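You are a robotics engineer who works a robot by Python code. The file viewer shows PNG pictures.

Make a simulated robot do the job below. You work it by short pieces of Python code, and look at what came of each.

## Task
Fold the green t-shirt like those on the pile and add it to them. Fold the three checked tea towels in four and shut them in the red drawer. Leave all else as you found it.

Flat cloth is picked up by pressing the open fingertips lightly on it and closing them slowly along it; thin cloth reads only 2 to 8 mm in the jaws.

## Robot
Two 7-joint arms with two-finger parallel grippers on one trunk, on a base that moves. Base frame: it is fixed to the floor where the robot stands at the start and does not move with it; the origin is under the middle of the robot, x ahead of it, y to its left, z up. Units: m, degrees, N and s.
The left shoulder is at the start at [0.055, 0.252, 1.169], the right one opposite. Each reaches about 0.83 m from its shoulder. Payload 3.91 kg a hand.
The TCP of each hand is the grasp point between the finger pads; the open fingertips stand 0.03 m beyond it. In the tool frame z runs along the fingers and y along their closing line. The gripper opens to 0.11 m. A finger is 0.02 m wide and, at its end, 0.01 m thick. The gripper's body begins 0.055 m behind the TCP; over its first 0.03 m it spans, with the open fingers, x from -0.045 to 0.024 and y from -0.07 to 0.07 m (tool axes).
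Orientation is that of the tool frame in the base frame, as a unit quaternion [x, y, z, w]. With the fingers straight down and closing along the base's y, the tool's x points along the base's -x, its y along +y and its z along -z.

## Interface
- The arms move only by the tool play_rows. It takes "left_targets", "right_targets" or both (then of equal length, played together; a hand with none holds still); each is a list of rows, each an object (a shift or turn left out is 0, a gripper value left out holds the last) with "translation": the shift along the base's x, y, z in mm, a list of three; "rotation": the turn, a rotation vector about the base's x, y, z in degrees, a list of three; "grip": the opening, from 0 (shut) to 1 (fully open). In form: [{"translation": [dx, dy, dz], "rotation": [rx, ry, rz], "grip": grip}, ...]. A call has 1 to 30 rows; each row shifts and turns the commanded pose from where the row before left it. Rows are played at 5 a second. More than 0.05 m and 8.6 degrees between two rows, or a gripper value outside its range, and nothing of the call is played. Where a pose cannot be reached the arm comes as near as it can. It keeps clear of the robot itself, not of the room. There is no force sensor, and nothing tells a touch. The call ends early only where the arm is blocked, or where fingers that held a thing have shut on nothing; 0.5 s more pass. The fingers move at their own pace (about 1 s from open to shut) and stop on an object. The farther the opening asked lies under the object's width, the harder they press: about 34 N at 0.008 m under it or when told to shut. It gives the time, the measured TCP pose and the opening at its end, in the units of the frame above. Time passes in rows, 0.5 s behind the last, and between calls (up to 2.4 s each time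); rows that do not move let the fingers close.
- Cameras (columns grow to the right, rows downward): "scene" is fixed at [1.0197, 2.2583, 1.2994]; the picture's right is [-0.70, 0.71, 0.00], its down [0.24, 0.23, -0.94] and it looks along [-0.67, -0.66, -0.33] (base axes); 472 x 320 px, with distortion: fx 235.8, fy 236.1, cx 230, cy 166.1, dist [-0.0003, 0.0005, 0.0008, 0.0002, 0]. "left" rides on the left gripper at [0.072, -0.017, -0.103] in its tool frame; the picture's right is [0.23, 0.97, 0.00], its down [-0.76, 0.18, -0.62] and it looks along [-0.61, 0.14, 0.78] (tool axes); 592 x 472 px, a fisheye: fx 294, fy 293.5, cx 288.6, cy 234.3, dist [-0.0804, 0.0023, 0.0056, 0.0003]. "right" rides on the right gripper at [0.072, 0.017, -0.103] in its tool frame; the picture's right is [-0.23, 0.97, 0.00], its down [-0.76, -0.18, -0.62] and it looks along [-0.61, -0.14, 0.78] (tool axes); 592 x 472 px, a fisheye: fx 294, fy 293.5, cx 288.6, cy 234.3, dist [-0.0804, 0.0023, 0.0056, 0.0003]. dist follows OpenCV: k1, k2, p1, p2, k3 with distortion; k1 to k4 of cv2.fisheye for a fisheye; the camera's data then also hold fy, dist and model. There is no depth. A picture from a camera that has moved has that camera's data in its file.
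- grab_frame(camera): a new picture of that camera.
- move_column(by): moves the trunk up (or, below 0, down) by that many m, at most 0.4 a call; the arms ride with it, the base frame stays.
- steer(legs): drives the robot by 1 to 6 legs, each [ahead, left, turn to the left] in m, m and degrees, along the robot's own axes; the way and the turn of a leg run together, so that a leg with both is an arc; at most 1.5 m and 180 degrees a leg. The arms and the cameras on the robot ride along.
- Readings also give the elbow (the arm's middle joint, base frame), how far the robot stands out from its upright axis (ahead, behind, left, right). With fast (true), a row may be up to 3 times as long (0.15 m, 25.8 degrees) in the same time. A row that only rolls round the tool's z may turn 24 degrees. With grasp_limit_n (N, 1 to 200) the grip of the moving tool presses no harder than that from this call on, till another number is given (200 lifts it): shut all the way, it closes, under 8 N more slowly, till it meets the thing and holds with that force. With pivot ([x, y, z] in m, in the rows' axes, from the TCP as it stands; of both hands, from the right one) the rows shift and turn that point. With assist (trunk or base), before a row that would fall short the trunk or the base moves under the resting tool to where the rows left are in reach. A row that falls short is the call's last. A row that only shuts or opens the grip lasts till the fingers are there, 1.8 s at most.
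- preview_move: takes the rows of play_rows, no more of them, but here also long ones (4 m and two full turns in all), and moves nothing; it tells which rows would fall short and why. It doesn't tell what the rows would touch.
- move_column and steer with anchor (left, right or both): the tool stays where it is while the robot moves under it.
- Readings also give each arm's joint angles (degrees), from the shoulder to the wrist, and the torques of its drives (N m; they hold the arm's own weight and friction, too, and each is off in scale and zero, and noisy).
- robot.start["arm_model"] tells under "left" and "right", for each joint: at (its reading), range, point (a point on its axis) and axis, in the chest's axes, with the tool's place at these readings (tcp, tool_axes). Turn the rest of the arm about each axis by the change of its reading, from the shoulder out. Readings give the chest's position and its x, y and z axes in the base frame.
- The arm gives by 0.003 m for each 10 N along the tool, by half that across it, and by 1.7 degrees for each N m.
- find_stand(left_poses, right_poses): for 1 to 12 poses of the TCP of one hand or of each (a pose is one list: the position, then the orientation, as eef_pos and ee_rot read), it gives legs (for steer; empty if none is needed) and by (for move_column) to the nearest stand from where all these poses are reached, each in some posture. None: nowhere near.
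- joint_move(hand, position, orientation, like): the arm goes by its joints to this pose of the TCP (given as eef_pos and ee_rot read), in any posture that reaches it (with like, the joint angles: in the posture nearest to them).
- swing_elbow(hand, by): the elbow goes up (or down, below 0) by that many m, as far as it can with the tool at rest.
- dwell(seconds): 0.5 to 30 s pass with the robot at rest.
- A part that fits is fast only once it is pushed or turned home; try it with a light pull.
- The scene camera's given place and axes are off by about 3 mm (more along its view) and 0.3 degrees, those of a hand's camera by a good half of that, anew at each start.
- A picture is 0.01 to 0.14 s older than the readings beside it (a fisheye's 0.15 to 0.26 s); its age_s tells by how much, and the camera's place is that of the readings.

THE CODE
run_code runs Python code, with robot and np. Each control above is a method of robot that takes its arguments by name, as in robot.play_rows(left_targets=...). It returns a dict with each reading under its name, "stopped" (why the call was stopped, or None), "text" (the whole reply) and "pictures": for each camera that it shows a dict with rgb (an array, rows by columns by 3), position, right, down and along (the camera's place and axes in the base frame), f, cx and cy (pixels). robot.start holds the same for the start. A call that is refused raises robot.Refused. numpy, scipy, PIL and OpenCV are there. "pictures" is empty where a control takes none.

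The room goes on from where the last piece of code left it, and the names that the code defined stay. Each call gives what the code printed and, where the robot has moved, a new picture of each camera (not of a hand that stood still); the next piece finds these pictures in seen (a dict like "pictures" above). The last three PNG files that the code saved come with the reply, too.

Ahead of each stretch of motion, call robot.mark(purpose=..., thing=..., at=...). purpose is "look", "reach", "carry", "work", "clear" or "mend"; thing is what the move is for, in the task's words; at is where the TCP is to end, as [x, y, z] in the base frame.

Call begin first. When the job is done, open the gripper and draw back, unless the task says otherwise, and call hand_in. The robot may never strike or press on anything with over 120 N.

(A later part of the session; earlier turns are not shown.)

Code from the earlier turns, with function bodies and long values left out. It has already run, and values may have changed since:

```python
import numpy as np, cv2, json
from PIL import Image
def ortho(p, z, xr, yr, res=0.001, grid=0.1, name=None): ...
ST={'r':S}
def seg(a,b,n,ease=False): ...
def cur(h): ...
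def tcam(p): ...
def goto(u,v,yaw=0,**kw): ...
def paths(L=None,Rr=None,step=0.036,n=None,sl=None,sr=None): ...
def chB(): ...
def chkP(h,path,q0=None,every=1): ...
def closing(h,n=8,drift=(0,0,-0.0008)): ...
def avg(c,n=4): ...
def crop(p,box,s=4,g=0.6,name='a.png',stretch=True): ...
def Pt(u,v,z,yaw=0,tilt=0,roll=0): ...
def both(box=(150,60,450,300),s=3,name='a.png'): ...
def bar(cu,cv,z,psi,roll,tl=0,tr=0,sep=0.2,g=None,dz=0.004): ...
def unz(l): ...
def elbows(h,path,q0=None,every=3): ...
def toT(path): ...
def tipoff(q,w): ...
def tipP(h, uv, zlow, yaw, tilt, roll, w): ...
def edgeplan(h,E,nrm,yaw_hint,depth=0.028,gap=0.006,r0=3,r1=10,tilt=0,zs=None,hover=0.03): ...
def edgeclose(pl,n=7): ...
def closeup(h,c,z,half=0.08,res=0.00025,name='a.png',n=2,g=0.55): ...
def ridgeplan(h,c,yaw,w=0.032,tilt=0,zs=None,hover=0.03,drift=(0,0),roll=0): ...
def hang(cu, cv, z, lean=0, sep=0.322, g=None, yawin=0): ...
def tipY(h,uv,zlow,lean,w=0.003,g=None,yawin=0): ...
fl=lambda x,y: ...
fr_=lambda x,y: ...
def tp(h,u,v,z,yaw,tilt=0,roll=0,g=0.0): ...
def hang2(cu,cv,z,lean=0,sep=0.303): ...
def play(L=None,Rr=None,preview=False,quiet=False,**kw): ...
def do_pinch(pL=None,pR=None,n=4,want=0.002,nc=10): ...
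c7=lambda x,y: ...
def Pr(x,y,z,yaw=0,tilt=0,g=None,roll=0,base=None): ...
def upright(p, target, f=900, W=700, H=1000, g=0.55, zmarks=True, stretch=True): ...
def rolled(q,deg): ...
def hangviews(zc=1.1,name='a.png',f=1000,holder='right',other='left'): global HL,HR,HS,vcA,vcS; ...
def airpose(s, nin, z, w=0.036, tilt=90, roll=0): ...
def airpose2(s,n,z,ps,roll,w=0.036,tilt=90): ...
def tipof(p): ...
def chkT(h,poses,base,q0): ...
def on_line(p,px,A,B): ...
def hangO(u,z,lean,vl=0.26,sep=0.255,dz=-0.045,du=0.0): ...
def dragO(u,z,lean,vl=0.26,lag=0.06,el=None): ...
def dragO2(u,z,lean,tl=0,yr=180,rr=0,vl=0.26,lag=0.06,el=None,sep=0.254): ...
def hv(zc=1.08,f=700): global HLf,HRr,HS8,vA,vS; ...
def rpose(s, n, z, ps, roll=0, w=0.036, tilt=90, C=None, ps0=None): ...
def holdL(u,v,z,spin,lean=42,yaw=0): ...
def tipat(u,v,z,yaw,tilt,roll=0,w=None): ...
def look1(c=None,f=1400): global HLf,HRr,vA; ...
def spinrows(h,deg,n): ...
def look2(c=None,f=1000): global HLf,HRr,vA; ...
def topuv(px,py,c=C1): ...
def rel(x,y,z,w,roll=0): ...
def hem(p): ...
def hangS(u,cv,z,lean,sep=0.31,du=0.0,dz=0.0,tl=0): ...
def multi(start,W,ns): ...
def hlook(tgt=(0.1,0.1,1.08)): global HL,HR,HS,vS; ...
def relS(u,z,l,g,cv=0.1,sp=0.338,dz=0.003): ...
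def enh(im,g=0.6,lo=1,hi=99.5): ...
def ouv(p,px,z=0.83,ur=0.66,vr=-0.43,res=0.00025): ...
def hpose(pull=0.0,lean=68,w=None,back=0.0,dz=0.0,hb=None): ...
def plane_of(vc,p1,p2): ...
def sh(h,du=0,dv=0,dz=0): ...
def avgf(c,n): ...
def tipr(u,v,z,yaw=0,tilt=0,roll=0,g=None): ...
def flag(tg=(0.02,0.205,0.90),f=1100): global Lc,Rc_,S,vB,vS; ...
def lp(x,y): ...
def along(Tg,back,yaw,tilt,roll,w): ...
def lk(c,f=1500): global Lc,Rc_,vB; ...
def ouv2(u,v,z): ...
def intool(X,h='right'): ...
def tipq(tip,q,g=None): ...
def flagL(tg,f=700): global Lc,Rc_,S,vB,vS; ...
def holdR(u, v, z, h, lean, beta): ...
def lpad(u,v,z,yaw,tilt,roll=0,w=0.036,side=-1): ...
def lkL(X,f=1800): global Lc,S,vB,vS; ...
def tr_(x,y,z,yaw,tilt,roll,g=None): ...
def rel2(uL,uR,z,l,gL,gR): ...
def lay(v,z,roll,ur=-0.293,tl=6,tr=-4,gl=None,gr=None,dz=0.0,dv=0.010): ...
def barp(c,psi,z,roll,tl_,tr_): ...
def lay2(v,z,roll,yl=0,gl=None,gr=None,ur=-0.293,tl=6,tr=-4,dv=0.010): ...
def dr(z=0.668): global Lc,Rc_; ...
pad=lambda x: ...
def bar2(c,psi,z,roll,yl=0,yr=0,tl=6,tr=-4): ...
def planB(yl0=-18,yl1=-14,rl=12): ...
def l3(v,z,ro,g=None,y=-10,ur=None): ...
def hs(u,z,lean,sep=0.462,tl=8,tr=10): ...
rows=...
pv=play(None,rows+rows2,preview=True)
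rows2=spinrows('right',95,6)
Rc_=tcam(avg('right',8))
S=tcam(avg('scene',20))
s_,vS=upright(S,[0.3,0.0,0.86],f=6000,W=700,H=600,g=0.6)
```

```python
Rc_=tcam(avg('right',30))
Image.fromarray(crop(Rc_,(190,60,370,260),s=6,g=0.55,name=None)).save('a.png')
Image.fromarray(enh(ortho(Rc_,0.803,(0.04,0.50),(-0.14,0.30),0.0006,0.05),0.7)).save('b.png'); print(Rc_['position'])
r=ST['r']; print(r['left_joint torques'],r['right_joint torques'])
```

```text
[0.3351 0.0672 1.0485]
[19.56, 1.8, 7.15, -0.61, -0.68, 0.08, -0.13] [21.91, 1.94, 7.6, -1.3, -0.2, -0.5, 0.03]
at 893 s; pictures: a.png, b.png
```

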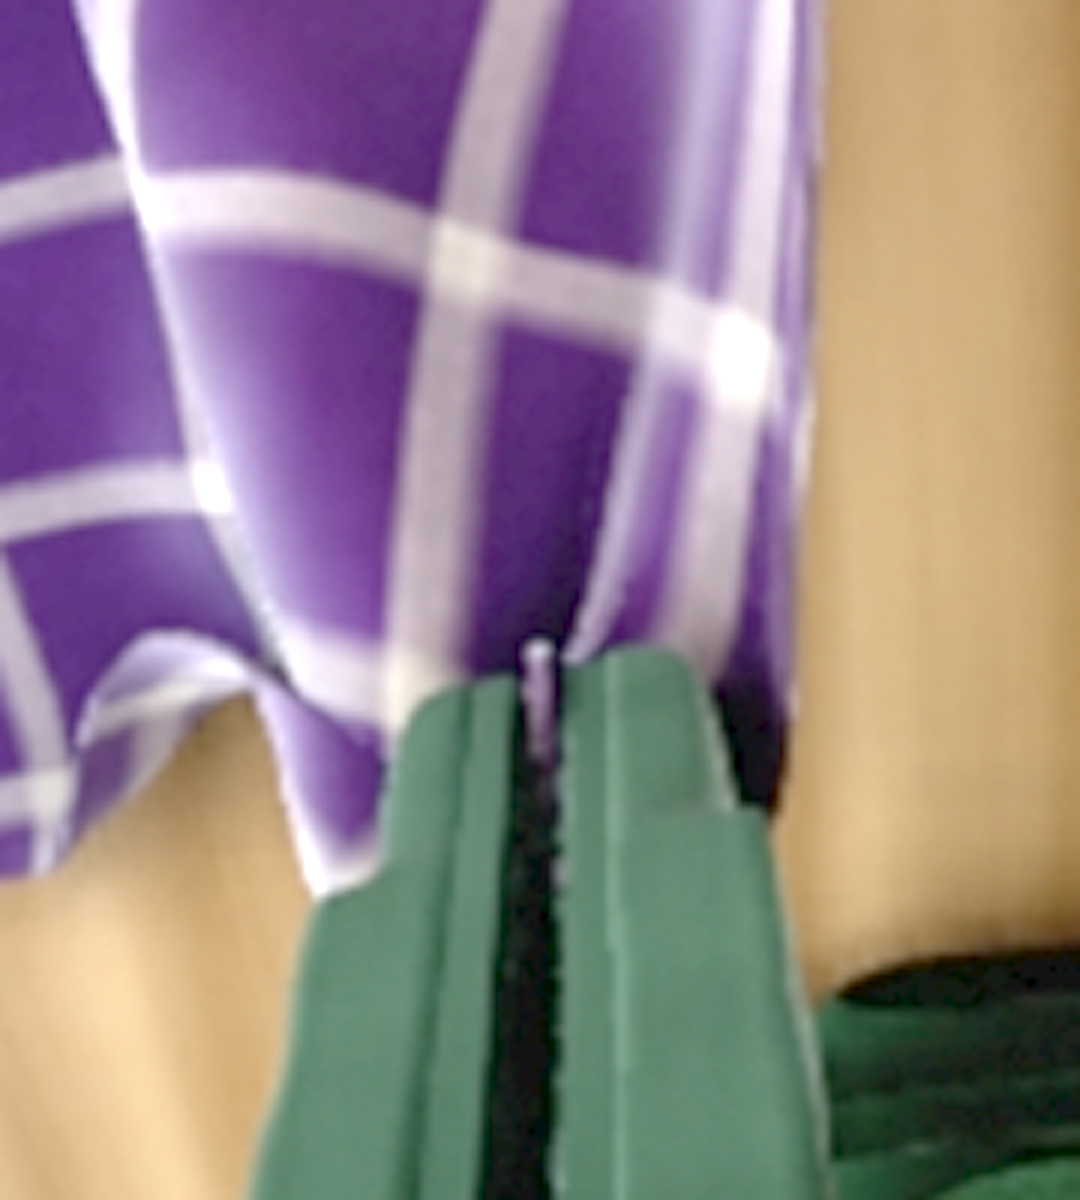

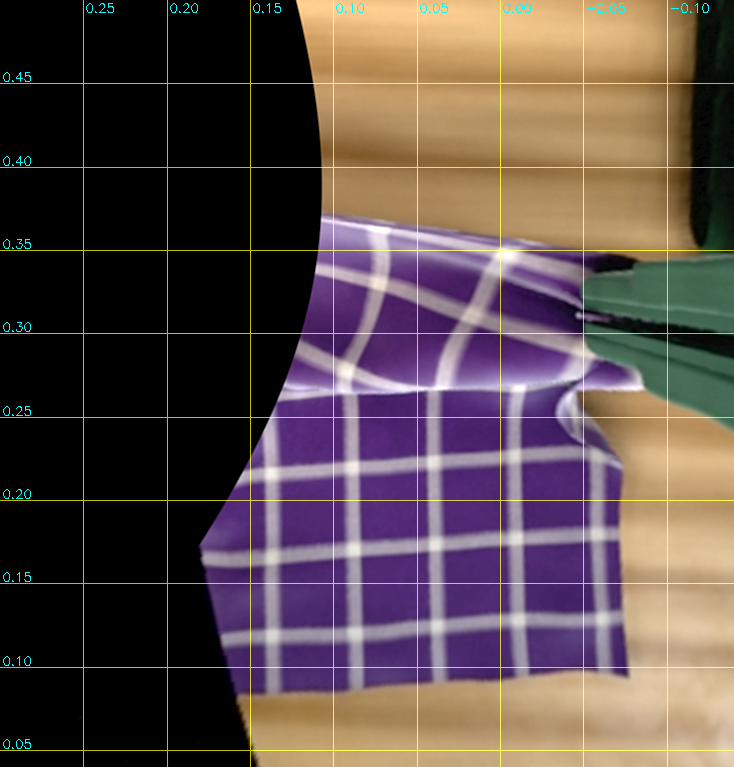

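```python
robot.mark(purpose='mend',thing='purple checked tea towel: lay the corner flat',at=list(tipr(0.392,-0.004,0.83,-85,0,0)[0]))
WR=[tipr(0.355,0.002,0.89,-85,0,3),tipr(0.385,0.0,0.845,-85,0,8),tipr(0.394,-0.002,0.828,-85,0,10)]
WL=[tipr(0.403,0.41,0.824,-90,8,24),tipr(0.405,0.418,0.824,-90,8,24),tipr(0.406,0.421,0.822,-90,8,24)]
a=multi(cur('left'),WL,[2,2,2]); b=multi(cur('right'),WR,[2,2,2])
print([round(float(np.linalg.norm(tipof(x)-tipof(y))),3) for x,y in zip(a,b)])
b2=multi(b[-1],[tipr(0.394,-0.002,0.828,-85,0,10,0.0),tipr(0.403,-0.004,0.832,-85,0,10,0.03),tipr(0.408,-0.012,0.86,-78,2,10,0.045),tipr(0.40,-0.03,0.90,-55,8,8,0.06)],[1,3,2,3])
pv=play(a+[a[-1]]*len(b2),b+b2,preview=True)
if 'every row' in pv['text']:
    r=play(a,b); r=play(None,b2)
    Rc_=tcam(avg('right',12))
    Image.fromarray(enh(ortho(Rc_,0.803,(0.04,0.50),(-0.14,0.30),0.0005,0.05),0.7)).save('a.png')
```

```text
[0.423, 0.416, 0.417, 0.419, 0.421, 0.423]
PREVIEW every row is in reach
t=894.3 stopped=None base=[0.3535, 0.0653, -12.4] chest=[0.3859, 0.0578, 1.1801]
 left p=[1.0519 0.1651 0.8486] w=0.0021 q=[107.2, 35.2, -107.9, 71.3, -97.7, 44.5, 130.2] elbow=[0.7732, 0.404, 1.1329] err=[ 0.2 -0.9 -0.5]
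 right p=[ 0.9538 -0.2489  0.8571] w=0.0030 q=[110.5, 19.4, -111.7, 58.6, 94.0, -61.2, 125.5] elbow=[0.6471, -0.3428, 1.1471] err=[ 0.4  1.3 -0.4]
t=896.6 stopped=None base=[0.3535, 0.0653, -12.4] chest=[0.3865, 0.0577, 1.1794]
 left p=[1.0521 0.1661 0.8486] w=0.0021 q=[107.4, 35.3, -107.9, 71.5, -97.8, 44.6, 130.2] elbow=[0.7732, 0.404, 1.1329] err=[ 0.4  0.1 -0.5]
 right p=[ 0.9532 -0.2767  0.9295] w=0.0600 q=[118.2, 23.5, -111.1, 63.8, 93.8, -67.6, 96.5] elbow=[0.6359, -0.3639, 1.188] err=[0.3 0.6 0.1]
at 897 s; pictures: scene, right, left, a.png
```

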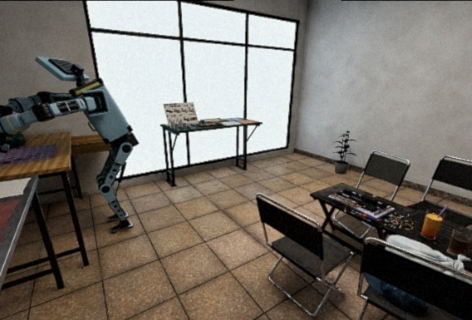

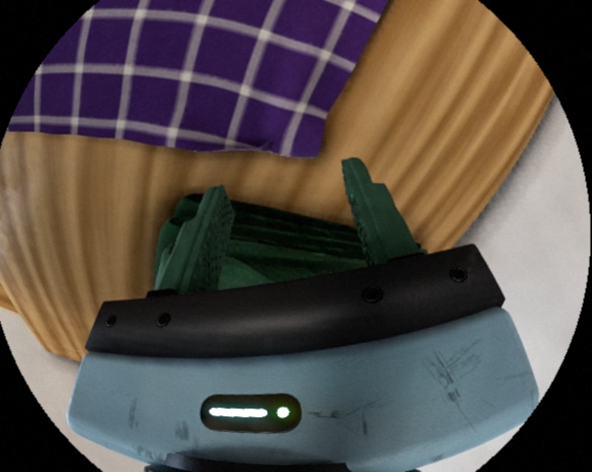

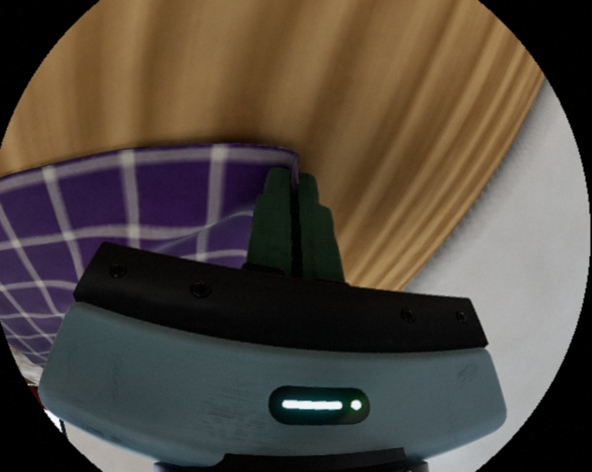

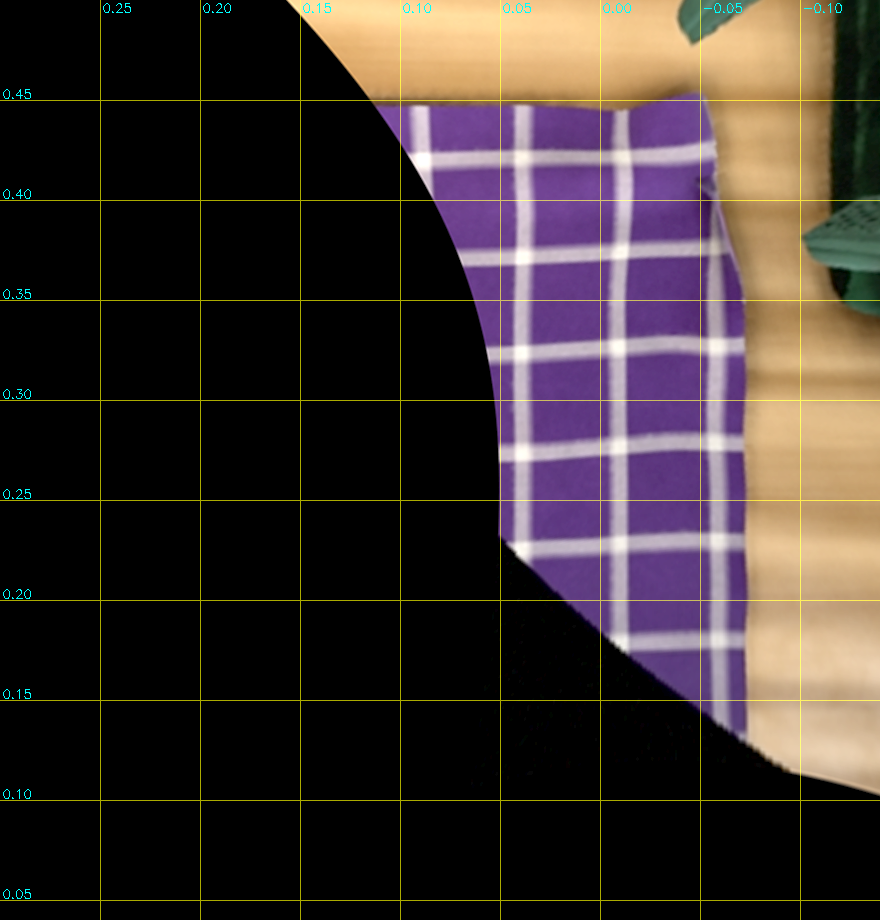

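```python
for ro in (0,2,4):
    pR=ridgeplan('right',(0.4245,-0.038),-90,w=0.030,tilt=0,drift=(-0.013,0),roll=ro)
    a,b=paths(None,[pR['hover'],pR['down']])
    pv=play(None,b,preview=True)
print(ST['r']['trunk travel left (down, up)'])
Image.fromarray(crop(Rc_,(220,90,360,180),s=8,g=0.55,name=None)).save('a.png')
```

```text
PREVIEW right hand would fall short: row 6, 7 (row 6: the arm is stretched; short by 0.018 m and 4.0 degrees; the last pose is in reach with the trunk moved by -0.05 m; with assist the robot looks for a place from which the rows are in reach)
PREVIEW right hand would fall short: row 7 (row 7: the arm is stretched; short by 0.017 m and 0.0 degrees; the last pose is in reach with the trunk moved by -0.05 m; with assist the robot looks for a place from which the rows are in reach)
PREVIEW every row is in reach
[-0.432, 0.082]
at 897 s; pictures: scene, a.png
```

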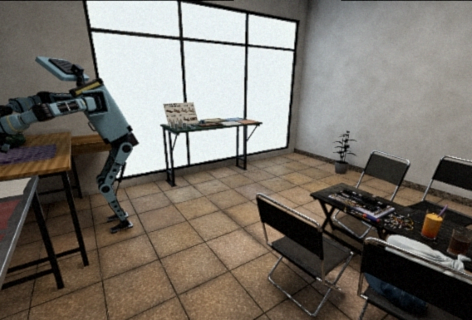

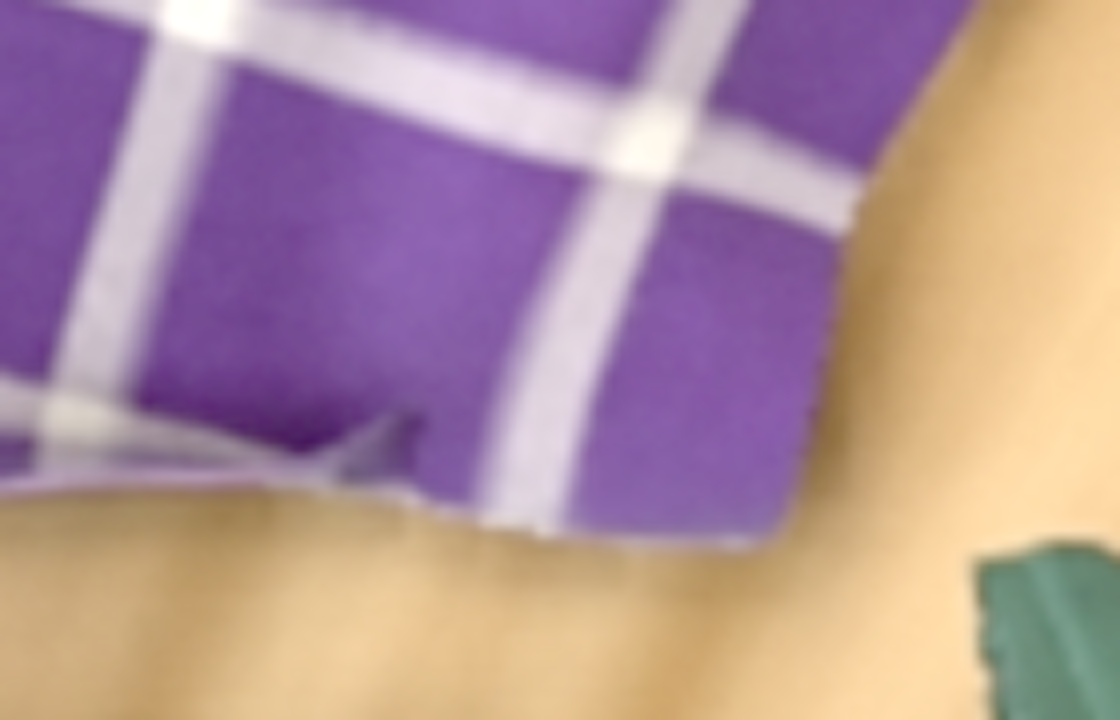

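```python
robot.mark(purpose='reach',thing='purple checked tea towel, far right corner',at=list(pR['down'][0]))
r=goto(-0.232,0.175,0,anchor='left')
print(tipof(cur('left')),tipof(cur('right')))
pR=ridgeplan('right',(0.4255,-0.03),-90,w=0.030,tilt=0,drift=(-0.012,0),roll=0,hover=0.02)
a,b=paths(None,[pR['hover']]); pv=play(None,b+seg(b[-1],pR['down'],2),preview=True)
if 'every row' in pv['text']:
    r=play(None,b)
    Rc_=tcam(avg('right',12))
    Image.fromarray(enh(ortho(Rc_,0.803,(0.33,0.49),(-0.10,0.06),0.0002,0.02),0.7)).save('a.png')
```

```text
t=897.8 stopped=None base=[0.383, 0.0586, -12.6] chest=[0.4204, 0.05, 1.1795]
 left p=[1.0531 0.1645 0.848 ] w=0.0021 q=[108.5, 40.5, -109.4, 82.3, -104.3, 44.7, 138.4] elbow=[0.7979, 0.423, 1.1389] err=[0. 0. 0.]
 right p=[ 0.986  -0.2872  0.9289] w=0.0600 q=[118.2, 23.4, -111.1, 63.6, 93.9, -67.7, 96.6] elbow=[0.6679, -0.373, 1.188] err=[0. 0. 0.]
baseT [-0.2352  0.1745  0.    ]
[0.4076 0.4197 0.8208] [ 0.4344 -0.0325  0.8995]
PREVIEW every row is in reach
t=900.0 stopped=None base=[0.3846, 0.0629, -12.5] chest=[0.4188, 0.0504, 1.1797]
 left p=[1.0519 0.1651 0.8484] w=0.0021 q=[108.5, 40.5, -109.4, 82.3, -104.2, 44.7, 138.4] elbow=[0.7971, 0.424, 1.1392] err=[-1.2  0.6  0.4]
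 right p=[ 0.983  -0.2858  0.8524] w=0.0300 q=[107.0, 14.6, -107.5, 41.2, 100.5, -72.8, 116.1] elbow=[0.6879, -0.326, 1.1269] err=[-0.2 -0.7  0.4]
at 900 s; pictures: scene, right, a.png
```

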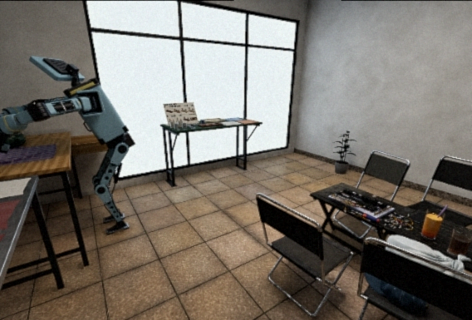

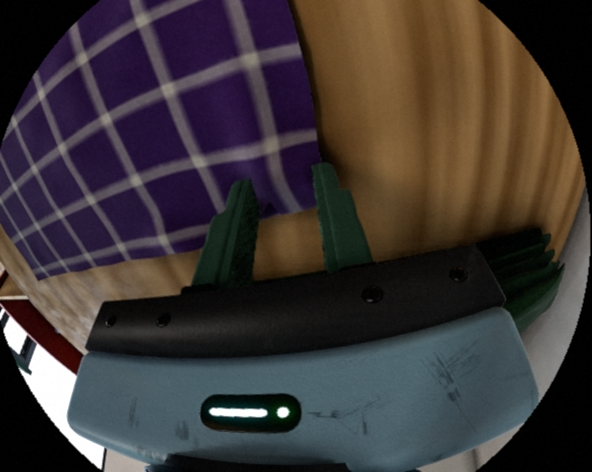

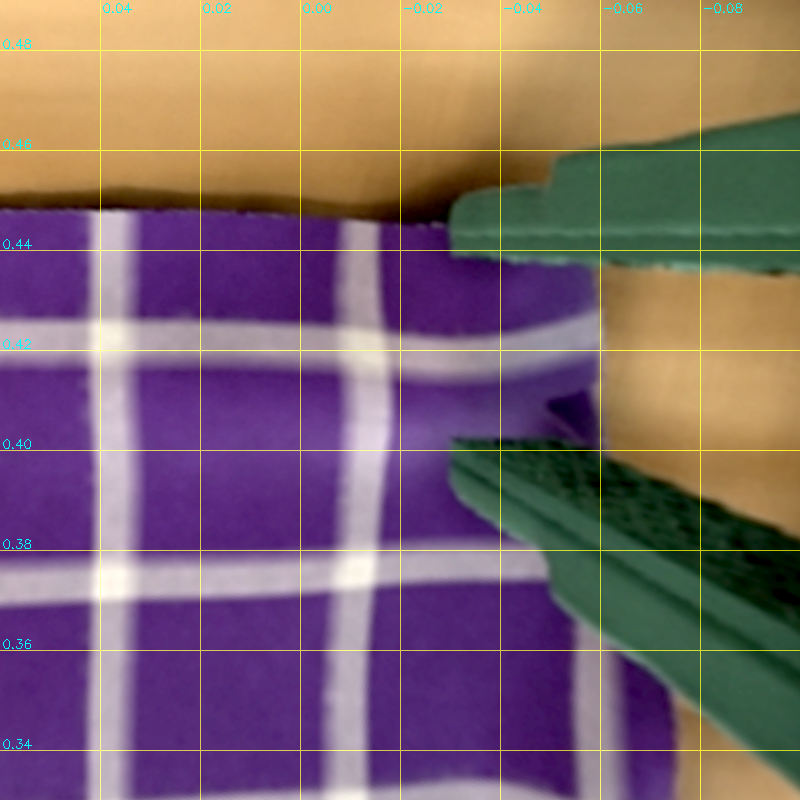

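```python
pR=ridgeplan('right',(0.4215,-0.033),-90,w=0.030,tilt=0,drift=(-0.010,0),roll=0,hover=0.02)
r=do_pinch(None,pR,n=2,want=0.002,nc=8)
Rc_=tcam(avg('right',8)); im0=crop(Rc_,(160,60,400,260),s=3,g=0.55,name=None)
robot.mark(purpose='work',thing='purple checked tea towel: first fold',at=list(tipr(0.16,-0.035,0.84,-90,0,0)[0]))
WR=[tipr(0.409,-0.033,0.82,-90,0,3),tipr(0.398,-0.033,0.86,-90,0,8)]
WL=[tipr(0.408,0.421,0.835,-90,8,23),tipr(0.408,0.423,0.87,-90,8,20)]
r=play(multi(cur('left'),WL,[2,2]),multi(cur('right'),WR,[2,2]))
Rc_=tcam(avg('right',8)); Lc=tcam(avg('left',8)); Image.fromarray(np.hstack([im0,crop(Rc_,(160,60,400,260),s=3,g=0.55,name=None)])).save('a.png')
```

```text
{'right': (0.833, np.float64(4.0))}
t=902.7 stopped=None base=[0.3846, 0.0629, -12.5] chest=[0.4185, 0.0508, 1.1791]
 left p=[1.0516 0.1654 0.8483] w=0.0021 q=[108.5, 40.5, -109.4, 82.4, -104.2, 44.7, 138.4] elbow=[0.7971, 0.424, 1.1392] err=[-1.5  0.9  0.3]
 right p=[ 0.9705 -0.2847  0.8335] w=0.0027 q=[106.7, 16.9, -110.0, 46.5, 100.7, -69.5, 118.8] elbow=[0.683, -0.3381, 1.124] err=[1.6 0.3 4.5]
!! clock: 903.9
left_eef_pos: [1.0543, 0.1668, 0.8841]
left_ee_rot: [0.774, 0.603, 0.058, 0.186]
left_width: 0.0021
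left_joint angles: [111.5, 41.0, -107.3, 82.2, -98.0, 50.7, 134.1]
left_joint torques: [19.0, -1.21, 8.12, 0.23, -0.55, -0.24, -0.16]
left_elbow: [0.7972, 0.426, 1.1559]
right_eef_pos: [0.9561, -0.2826, 0.8743]
right_ee_rot: [0.778, 0.626, 0.033, 0.04]
right_width: 0.0
right_joint angles: [113.7, 25.0, -112.7, 65.7, 96.1, -65.1, 130.2]
right_joint torques: [22.58, 0.08, 7.71, -1.07, 0.1, -0.09, -0.11]
right_elbow: [0.6629, -0.38, 1.1641]
left joints allow a turn about the tool's z of: [300.0, -40.0]
right joints allow a turn about the tool's z of: [40.0, -300.0]
trunk travel left (down, up): [-0.433, 0.082]
robot x, y, heading: [0.3846, 0.0629, -12.5]
stands out: [0.68, 0.28, 0.52, 0.44]
chest position: [0.4191, 0.0506, 1.1802]
chest axes: [[0.8976, -0.1999, -0.3928], [0.2173, 0.9761, -0.0001], [0.3834, -0.0853, 0.9196]]
stopped in row 4 (right hand): the held thing left the tool; the commanded pose is now the measured one
t=903.9 stopped=stopped in row 4 (right hand): the held thing left the tool; the commanded pose is now the measured one base=[0.3846, 0.0629, -12.5] chest=[0.4191, 0.0506, 1.1802]
 left p=[1.0543 0.1668 0.8841] w=0.0021 q=[111.5, 41.0, -107.3, 82.2, -98.0, 50.7, 134.1] elbow=[0.7972, 0.426, 1.1559] err=[ -1.6  -0.3 -13.8]
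 right p=[ 0.9561 -0.2826  0.8743] w=0.0000 q=[113.7, 25.0, -112.7, 65.7, 96.1, -65.1, 130.2] elbow=[0.6629, -0.38, 1.1641] err=[  4.5  -1.5 -15.4]
at 904 s; pictures: scene, right, left, a.png
```

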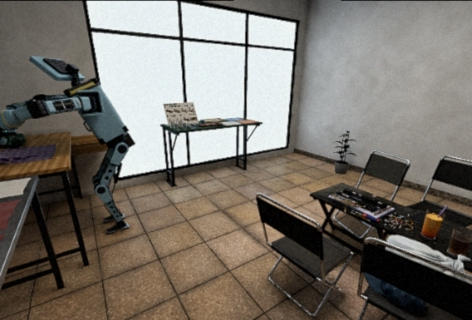

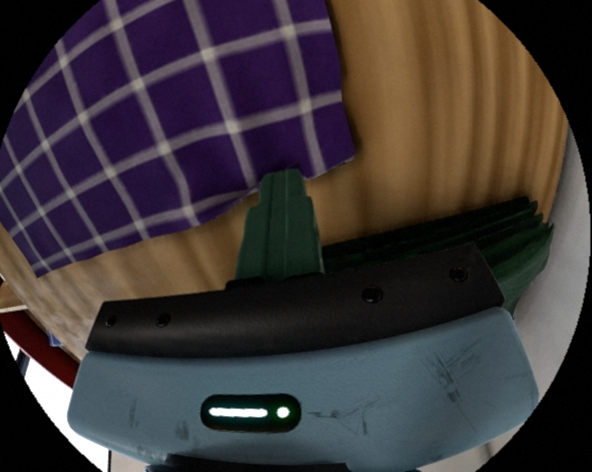

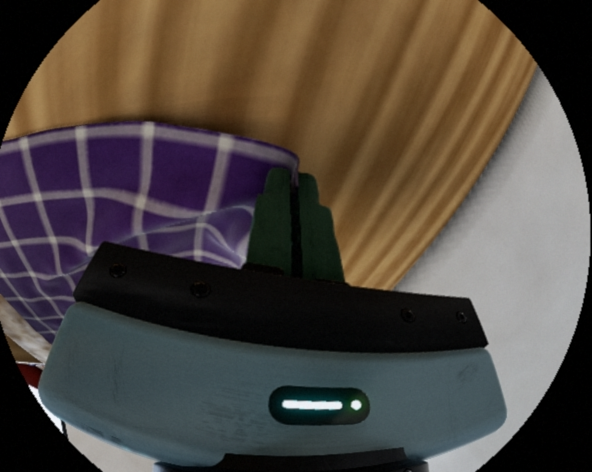

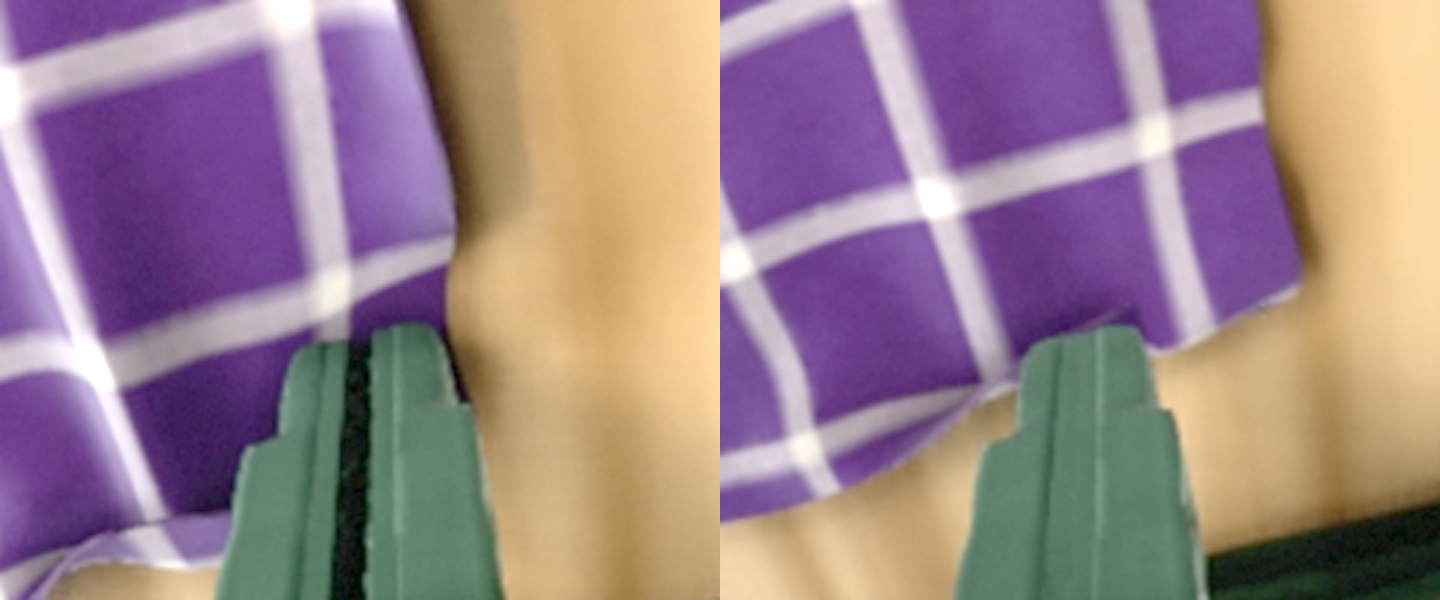

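```python
Rc_=tcam(avg('right',16))
Image.fromarray(enh(ortho(Rc_,0.803,(0.31,0.49),(-0.10,0.10),0.0002,0.02),0.7)).save('a.png'); print(tipof(cur('left')),tipof(cur('right')))
```

```text
[0.4069 0.4222 0.8564] [ 0.4016 -0.0334  0.8445]
at 904 s; pictures: a.png
```

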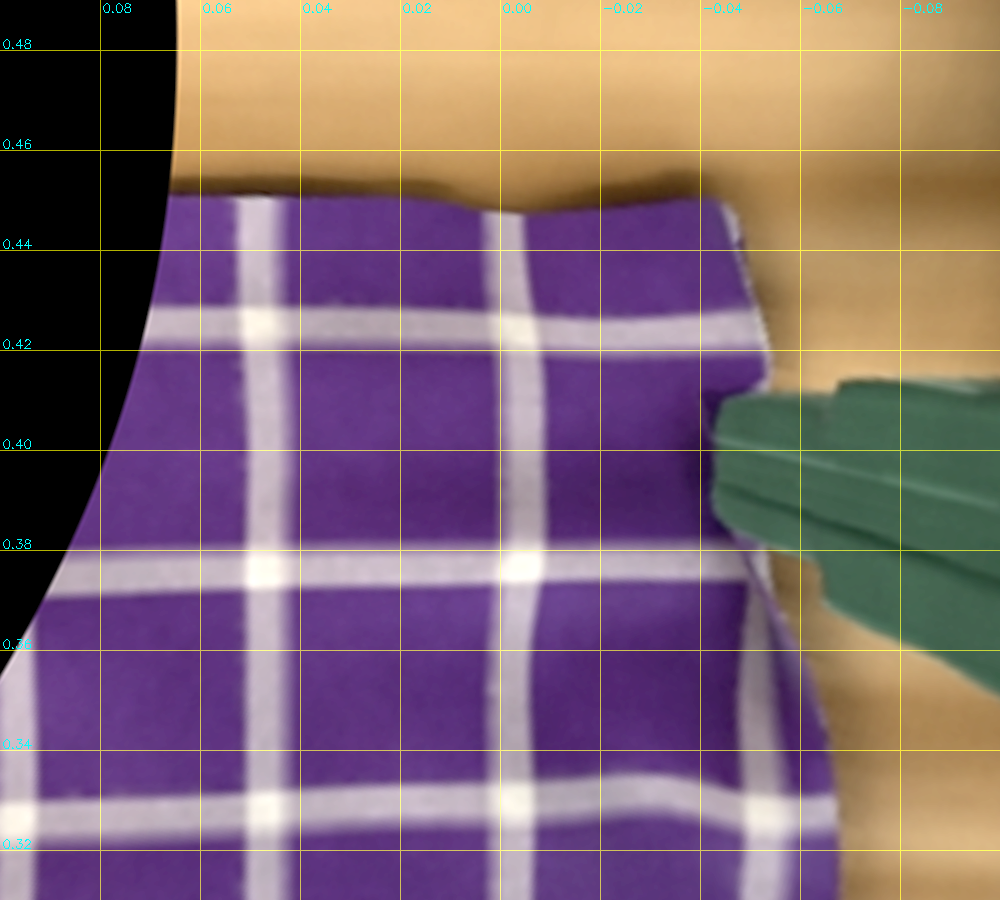

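```python
pR=ridgeplan('right',(0.4235,-0.002),-90,w=0.033,tilt=0,drift=(-0.003,0),roll=0,hover=0.018)
robot.mark(purpose='mend',thing='purple checked tea towel: pinch the far edge again',at=list(pR['down'][0]))
play(None,multi(cur('right'),[tipr(0.415,-0.014,0.838,-90,0,2,0.022),pR['hover']],[2,2]),quiet=True)
r=do_pinch(None,pR,n=2,want=0.002,nc=9)
Rc_=tcam(avg('right',8)); im0=crop(Rc_,(160,60,400,260),s=3,g=0.55,name=None)
Image.fromarray(im0).save('a.png')
```

```text
{'right': (0.8327, np.float64(3.7))}
t=910.0 stopped=None base=[0.3846, 0.0629, -12.5] chest=[0.4182, 0.0506, 1.1802]
 left p=[1.0537 0.1667 0.8848] w=0.0021 q=[111.5, 41.0, -107.3, 82.2, -98.1, 50.6, 134.2] elbow=[0.7972, 0.426, 1.1559] err=[-0.6 -0.1  0.7]
 right p=[ 0.985  -0.2555  0.8331] w=0.0021 q=[105.0, 10.8, -108.5, 39.1, 100.6, -70.8, 118.0] elbow=[0.6938, -0.305, 1.1159] err=[0.6 1.2 4.1]
at 910 s; pictures: scene, right, a.png
```

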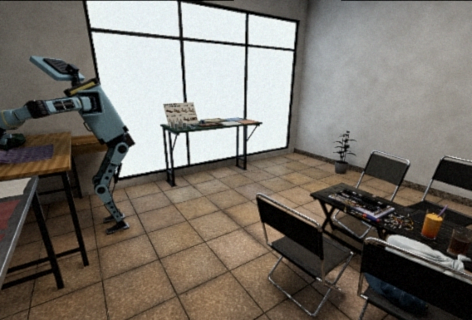

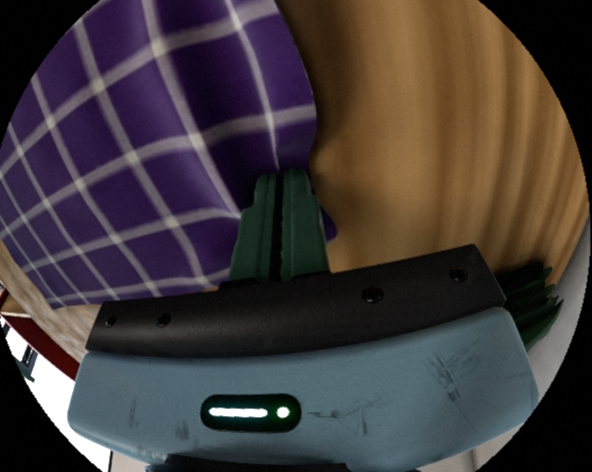

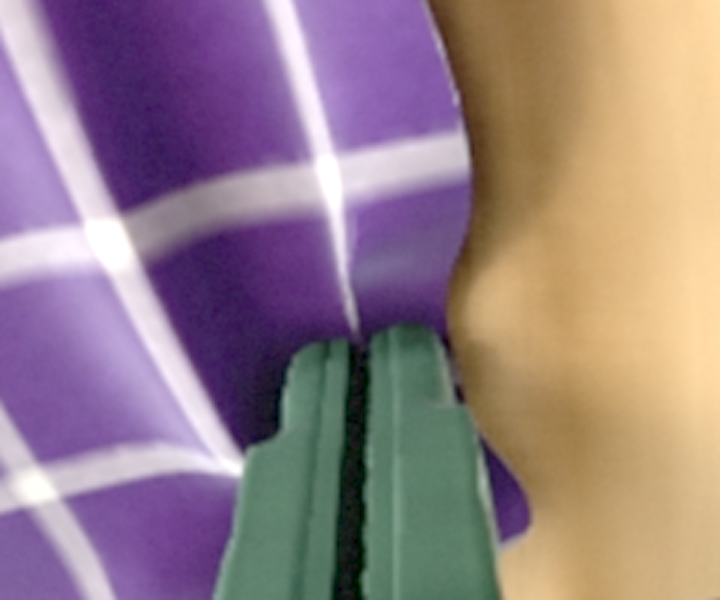

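```python
robot.mark(purpose='work',thing='purple checked tea towel: first fold',at=list(tipr(0.155,-0.002,0.84,-90,0,0)[0]))
WL=[tipr(0.404,0.422,0.862,-90,8,21),tipr(0.38,0.422,0.89,-90,8,17),tipr(0.328,0.422,0.925,-90,8,12),tipr(0.268,0.422,0.925,-90,8,12),tipr(0.21,0.422,0.897,-90,8,14)]
WR=[tipr(0.415,-0.002,0.828,-90,0,2),tipr(0.39,-0.002,0.868,-90,0,6),tipr(0.338,-0.002,0.905,-90,0,10),tipr(0.28,-0.002,0.908,-90,0,12),tipr(0.226,-0.002,0.884,-90,0,14)]
ns=[2,2,3,3,3]
a=multi(cur('left'),WL,ns); b=multi(cur('right'),WR,ns)
a3=multi(a[-1],[tipr(0.165,0.422,0.855,-90,8,16),tipr(0.133,0.422,0.812,-90,8,20),tipr(0.10,0.422,0.815,-90,8,14)],[2,2,2])
b3=multi(b[-1],[tipr(0.183,-0.002,0.85,-90,0,16),tipr(0.153,-0.002,0.812,-90,0,20),tipr(0.11,-0.002,0.815,-90,0,14)],[2,2,2])
pv=play(a+a3,b+b3,preview=True)
r=play(a,b)
Lc=tcam(avg('left',10)); Rc_=tcam(avg('right',10))
Image.fromarray(np.hstack([enh(ortho(p,0.802,(0.02,0.36),(-0.12,0.50),0.0008,0.05),0.7) for p in (Lc,Rc_)])).save('a.png')
```

```text
PREVIEW every row is in reach
t=913.2 stopped=None base=[0.3847, 0.0629, -12.5] chest=[0.4188, 0.0507, 1.1812]
 left p=[0.8645 0.209  0.9255] w=0.0021 q=[119.3, 62.2, -110.2, 126.0, -105.8, 63.3, 156.2] elbow=[0.7281, 0.528, 1.183] err=[-0.9  0.3 -0.3]
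 right p=[ 0.7872 -0.2116  0.9124] w=0.0021 q=[116.2, 43.4, -108.1, 120.9, 69.4, -72.5, 172.1] elbow=[0.5919, -0.4591, 1.179] err=[-0.3  1.1 -0.7]
at 914 s; pictures: scene, right, left, a.png
```

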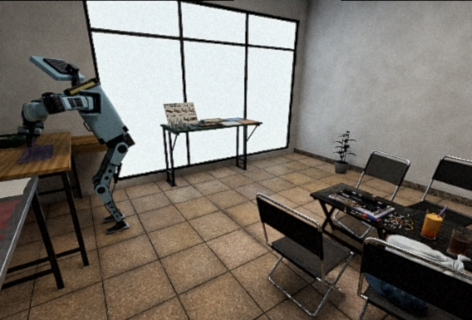

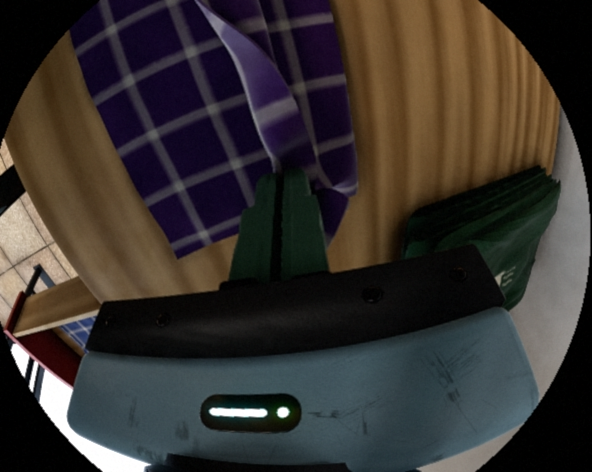

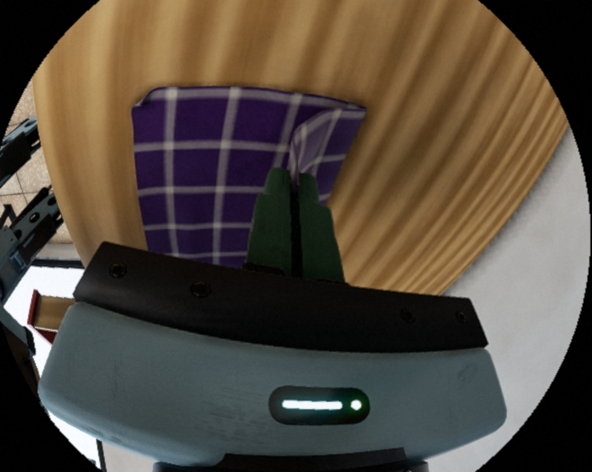

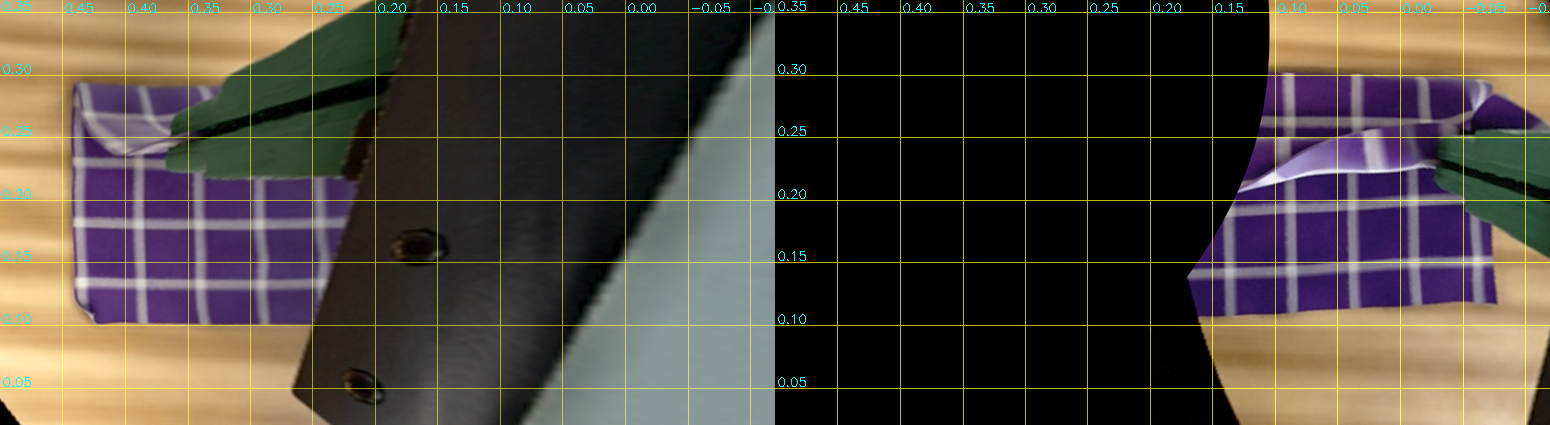

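```python
WL=[tipr(0.167,0.423,0.857,-90,8,16),tipr(0.143,0.424,0.828,-90,6,19),tipr(0.135,0.424,0.813,-90,5,20)]
WR=[tipr(0.193,-0.003,0.852,-86,0,18),tipr(0.175,-0.003,0.826,-84,0,22),tipr(0.169,-0.003,0.812,-84,0,24)]
a=multi(cur('left'),WL,[2,2,2]); b=multi(cur('right'),WR,[2,2,2])
pv=play(a,b,preview=True)
if 'every row' in pv['text']:
    r=play(a,b)
    Lc=tcam(avg('left',10)); Rc_=tcam(avg('right',10))
    Image.fromarray(np.hstack([enh(ortho(Lc,0.803,(0.04,0.34),(0.2,0.50),0.0005,0.02),0.7),enh(ortho(Rc_,0.803,(0.04,0.34),(-0.12,0.18),0.0005,0.02),0.7)])).save('a.png')
```

```text
PREVIEW every row is in reach
t=915.2 stopped=None base=[0.3846, 0.0629, -12.5] chest=[0.4185, 0.0504, 1.1808]
 left p=[0.7887 0.2263 0.8417] w=0.0021 q=[94.7, 66.9, -105.8, 138.2, -139.9, 65.9, 172.3] elbow=[0.698, 0.5479, 1.1159] err=[-0.6  0.2  0.6]
 right p=[ 0.7258 -0.2006  0.8396] w=0.0021 q=[84.7, 49.9, -93.6, 132.8, 35.5, -80.4, 172.5] elbow=[0.5331, -0.474, 1.0589] err=[-0.9  0.8  0.2]
at 915 s; pictures: scene, right, left, a.png
```

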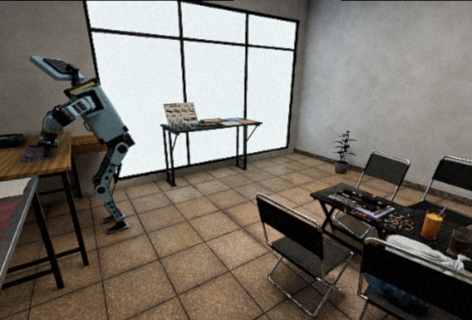

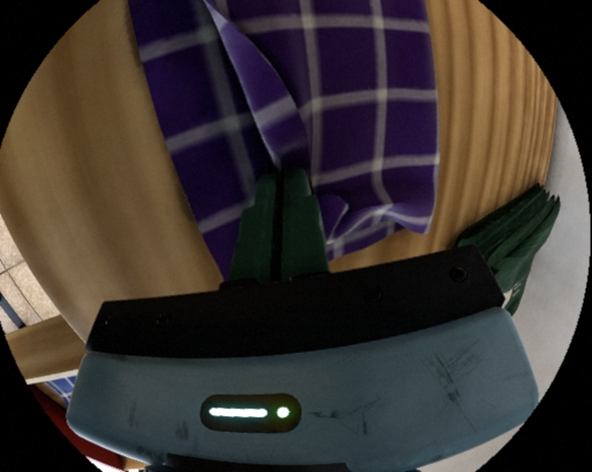

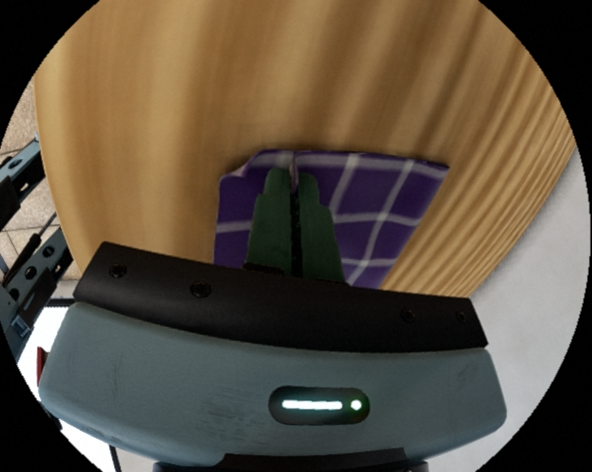

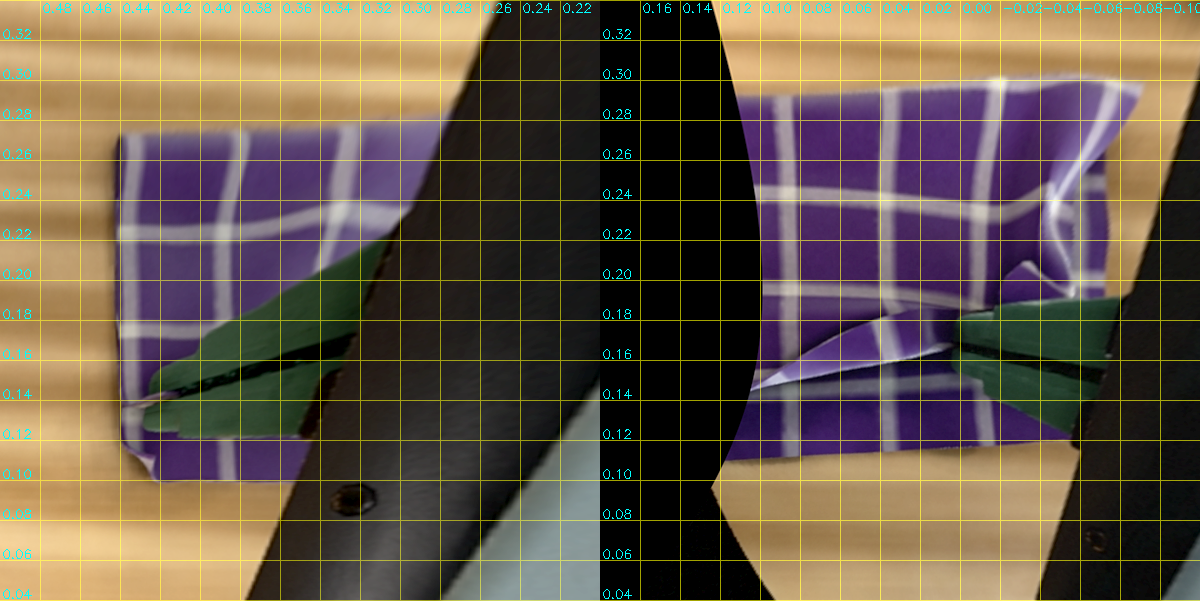

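```python
robot.mark(purpose='mend',thing='purple checked tea towel: lay the top edge a little shorter',at=list(tipr(0.178,-0.003,0.84,-84,0,0)[0]))
WL=[tipr(u,0.424,z,-90,7,l) for u,z,l in [(0.172,0.86,17),(0.232,0.90,14),(0.278,0.905,12),(0.228,0.888,14),(0.184,0.853,16),(0.161,0.827,18),(0.154,0.813,20)]]
WR=[tipr(u,-0.003,z,-84,0,l) for u,z,l in [(0.198,0.855,19),(0.248,0.887,15),(0.288,0.89,13),(0.238,0.878,15),(0.204,0.849,18),(0.186,0.825,22),(0.18,0.812,24)]]
ns=[2,2,2,2,2,2,2]
a=multi(cur('left'),WL,ns); b=multi(cur('right'),WR,ns)
pv=play(a,b,preview=True)
if 'every row' in pv['text']:
    r=play(a,b)
    Lc=tcam(avg('left',10)); Rc_=tcam(avg('right',10))
    Image.fromarray(np.hstack([enh(ortho(Lc,0.803,(0.04,0.34),(0.2,0.50),0.0005,0.02),0.7),enh(ortho(Rc_,0.803,(0.04,0.34),(-0.12,0.18),0.0005,0.02),0.7)])).save('a.png')
```

```text
PREVIEW every row is in reach
t=918.6 stopped=None base=[0.3846, 0.0629, -12.5] chest=[0.4188, 0.0504, 1.1801]
 left p=[0.8075 0.2233 0.8409] w=0.0021 q=[95.8, 67.0, -105.1, 134.8, -136.5, 61.8, 168.9] elbow=[0.6999, 0.5482, 1.118] err=[-0.6  0.3 -0.1]
 right p=[ 0.7366 -0.2026  0.8386] w=0.0018 q=[73.1, 49.0, -79.7, 131.1, 33.9, -84.2, 164.5] elbow=[0.5151, -0.4671, 1.022] err=[-0.8  1.2 -0.8]
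at 919 s; pictures: scene, right, left, a.png
```

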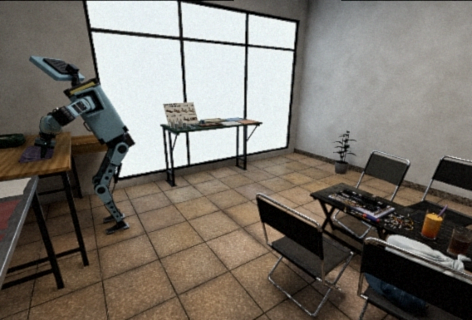

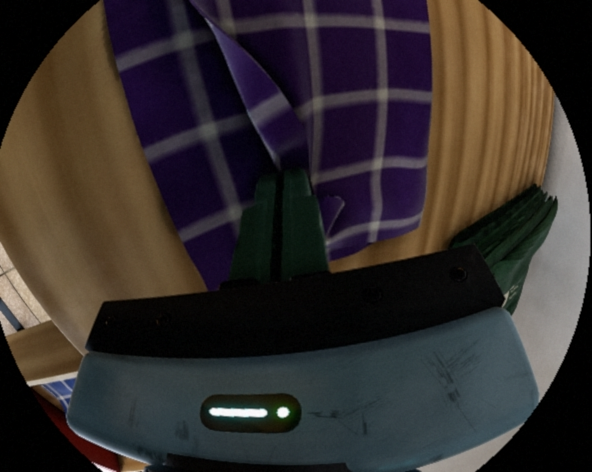

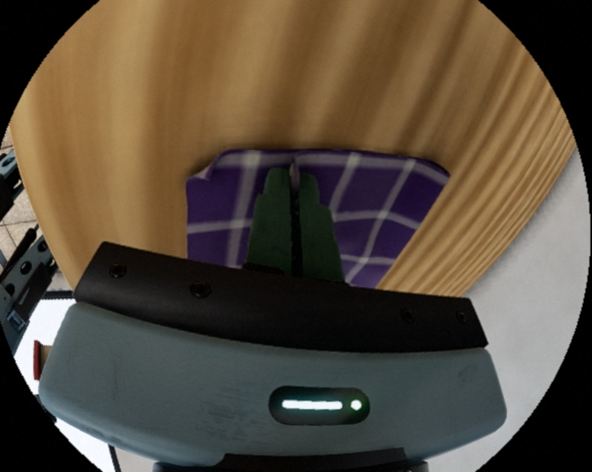

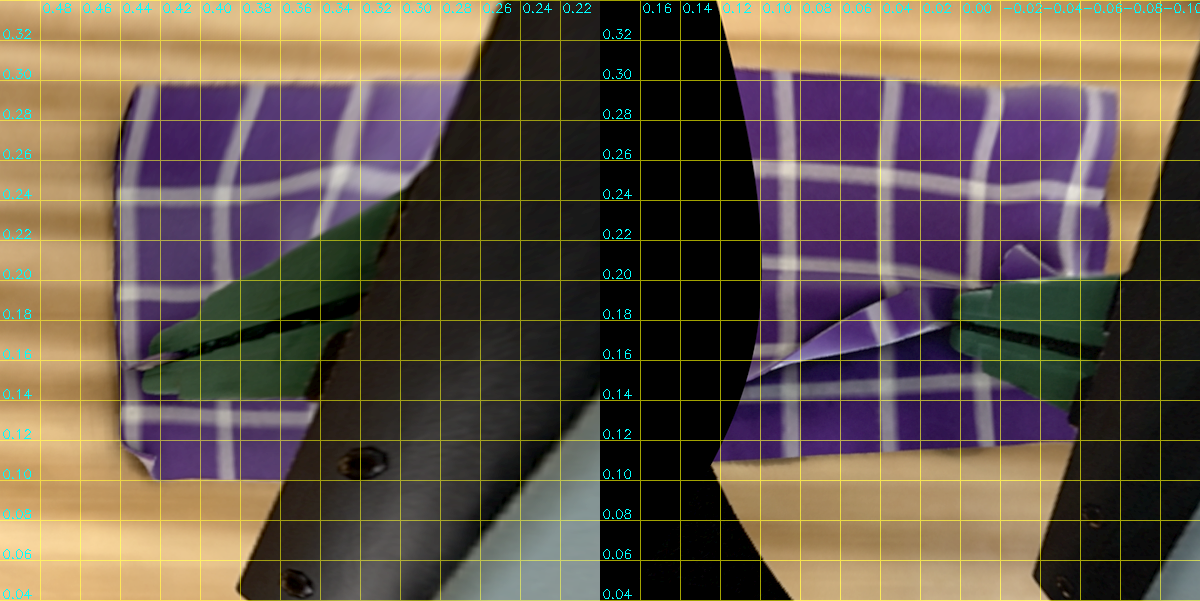

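```python
robot.mark(purpose='clear',thing='purple checked tea towel, folded in half',at=list(tipr(0.12,0.0,0.88,-84,0,0)[0]))
WL=[tipr(u,0.424,z,-90,7,l,g) for u,z,l,g in [(0.154,0.813,20,0.0),(0.148,0.814,18,.014),(0.141,0.815,15,.026),(0.128,0.818,9,.028),(0.118,0.826,4,.03),(0.122,0.875,2,.04)]]
WR=[tipr(u,-0.003,z,-84,0,l,g) for u,z,l,g in [(0.18,0.812,24,0.0),(0.172,0.813,22,.018),(0.163,0.815,18,.034),(0.138,0.814,10,.036),(0.114,0.815,3,.038),(0.118,0.875,2,.045)]]
ns=[1,2,2,2,2,2]
a=multi(cur('left'),WL,ns); b=multi(cur('right'),WR,ns)
pv=play(a,b,preview=True)
if 'every row' in pv['text']:
    r=play(a,b)
    Lc=tcam(avg('left',10)); Rc_=tcam(avg('right',10))
    Image.fromarray(np.hstack([enh(ortho(Lc,0.803,(0.04,0.34),(0.1,0.50),0.0005,0.02),0.7),enh(ortho(Rc_,0.803,(0.04,0.34),(-0.12,0.18),0.0005,0.02),0.7)])).save('a.png')
```

```text
PREVIEW every row is in reach
t=921.4 stopped=None base=[0.3846, 0.0629, -12.5] chest=[0.4185, 0.0504, 1.1804]
 left p=[0.7846 0.2289 0.9049] w=0.0402 q=[105.5, 67.1, -98.5, 134.3, -102.3, 73.9, 157.8] elbow=[0.707, 0.5471, 1.147] err=[-1.2  0.9  0.1]
 right p=[ 0.6875 -0.1909  0.9047] w=0.0447 q=[77.9, 45.6, -67.8, 133.4, 67.3, -102.5, 164.3] elbow=[0.542, -0.459, 1.0361] err=[-0.5  0.6 -0.3]
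at 921 s; pictures: scene, right, left, a.png
```

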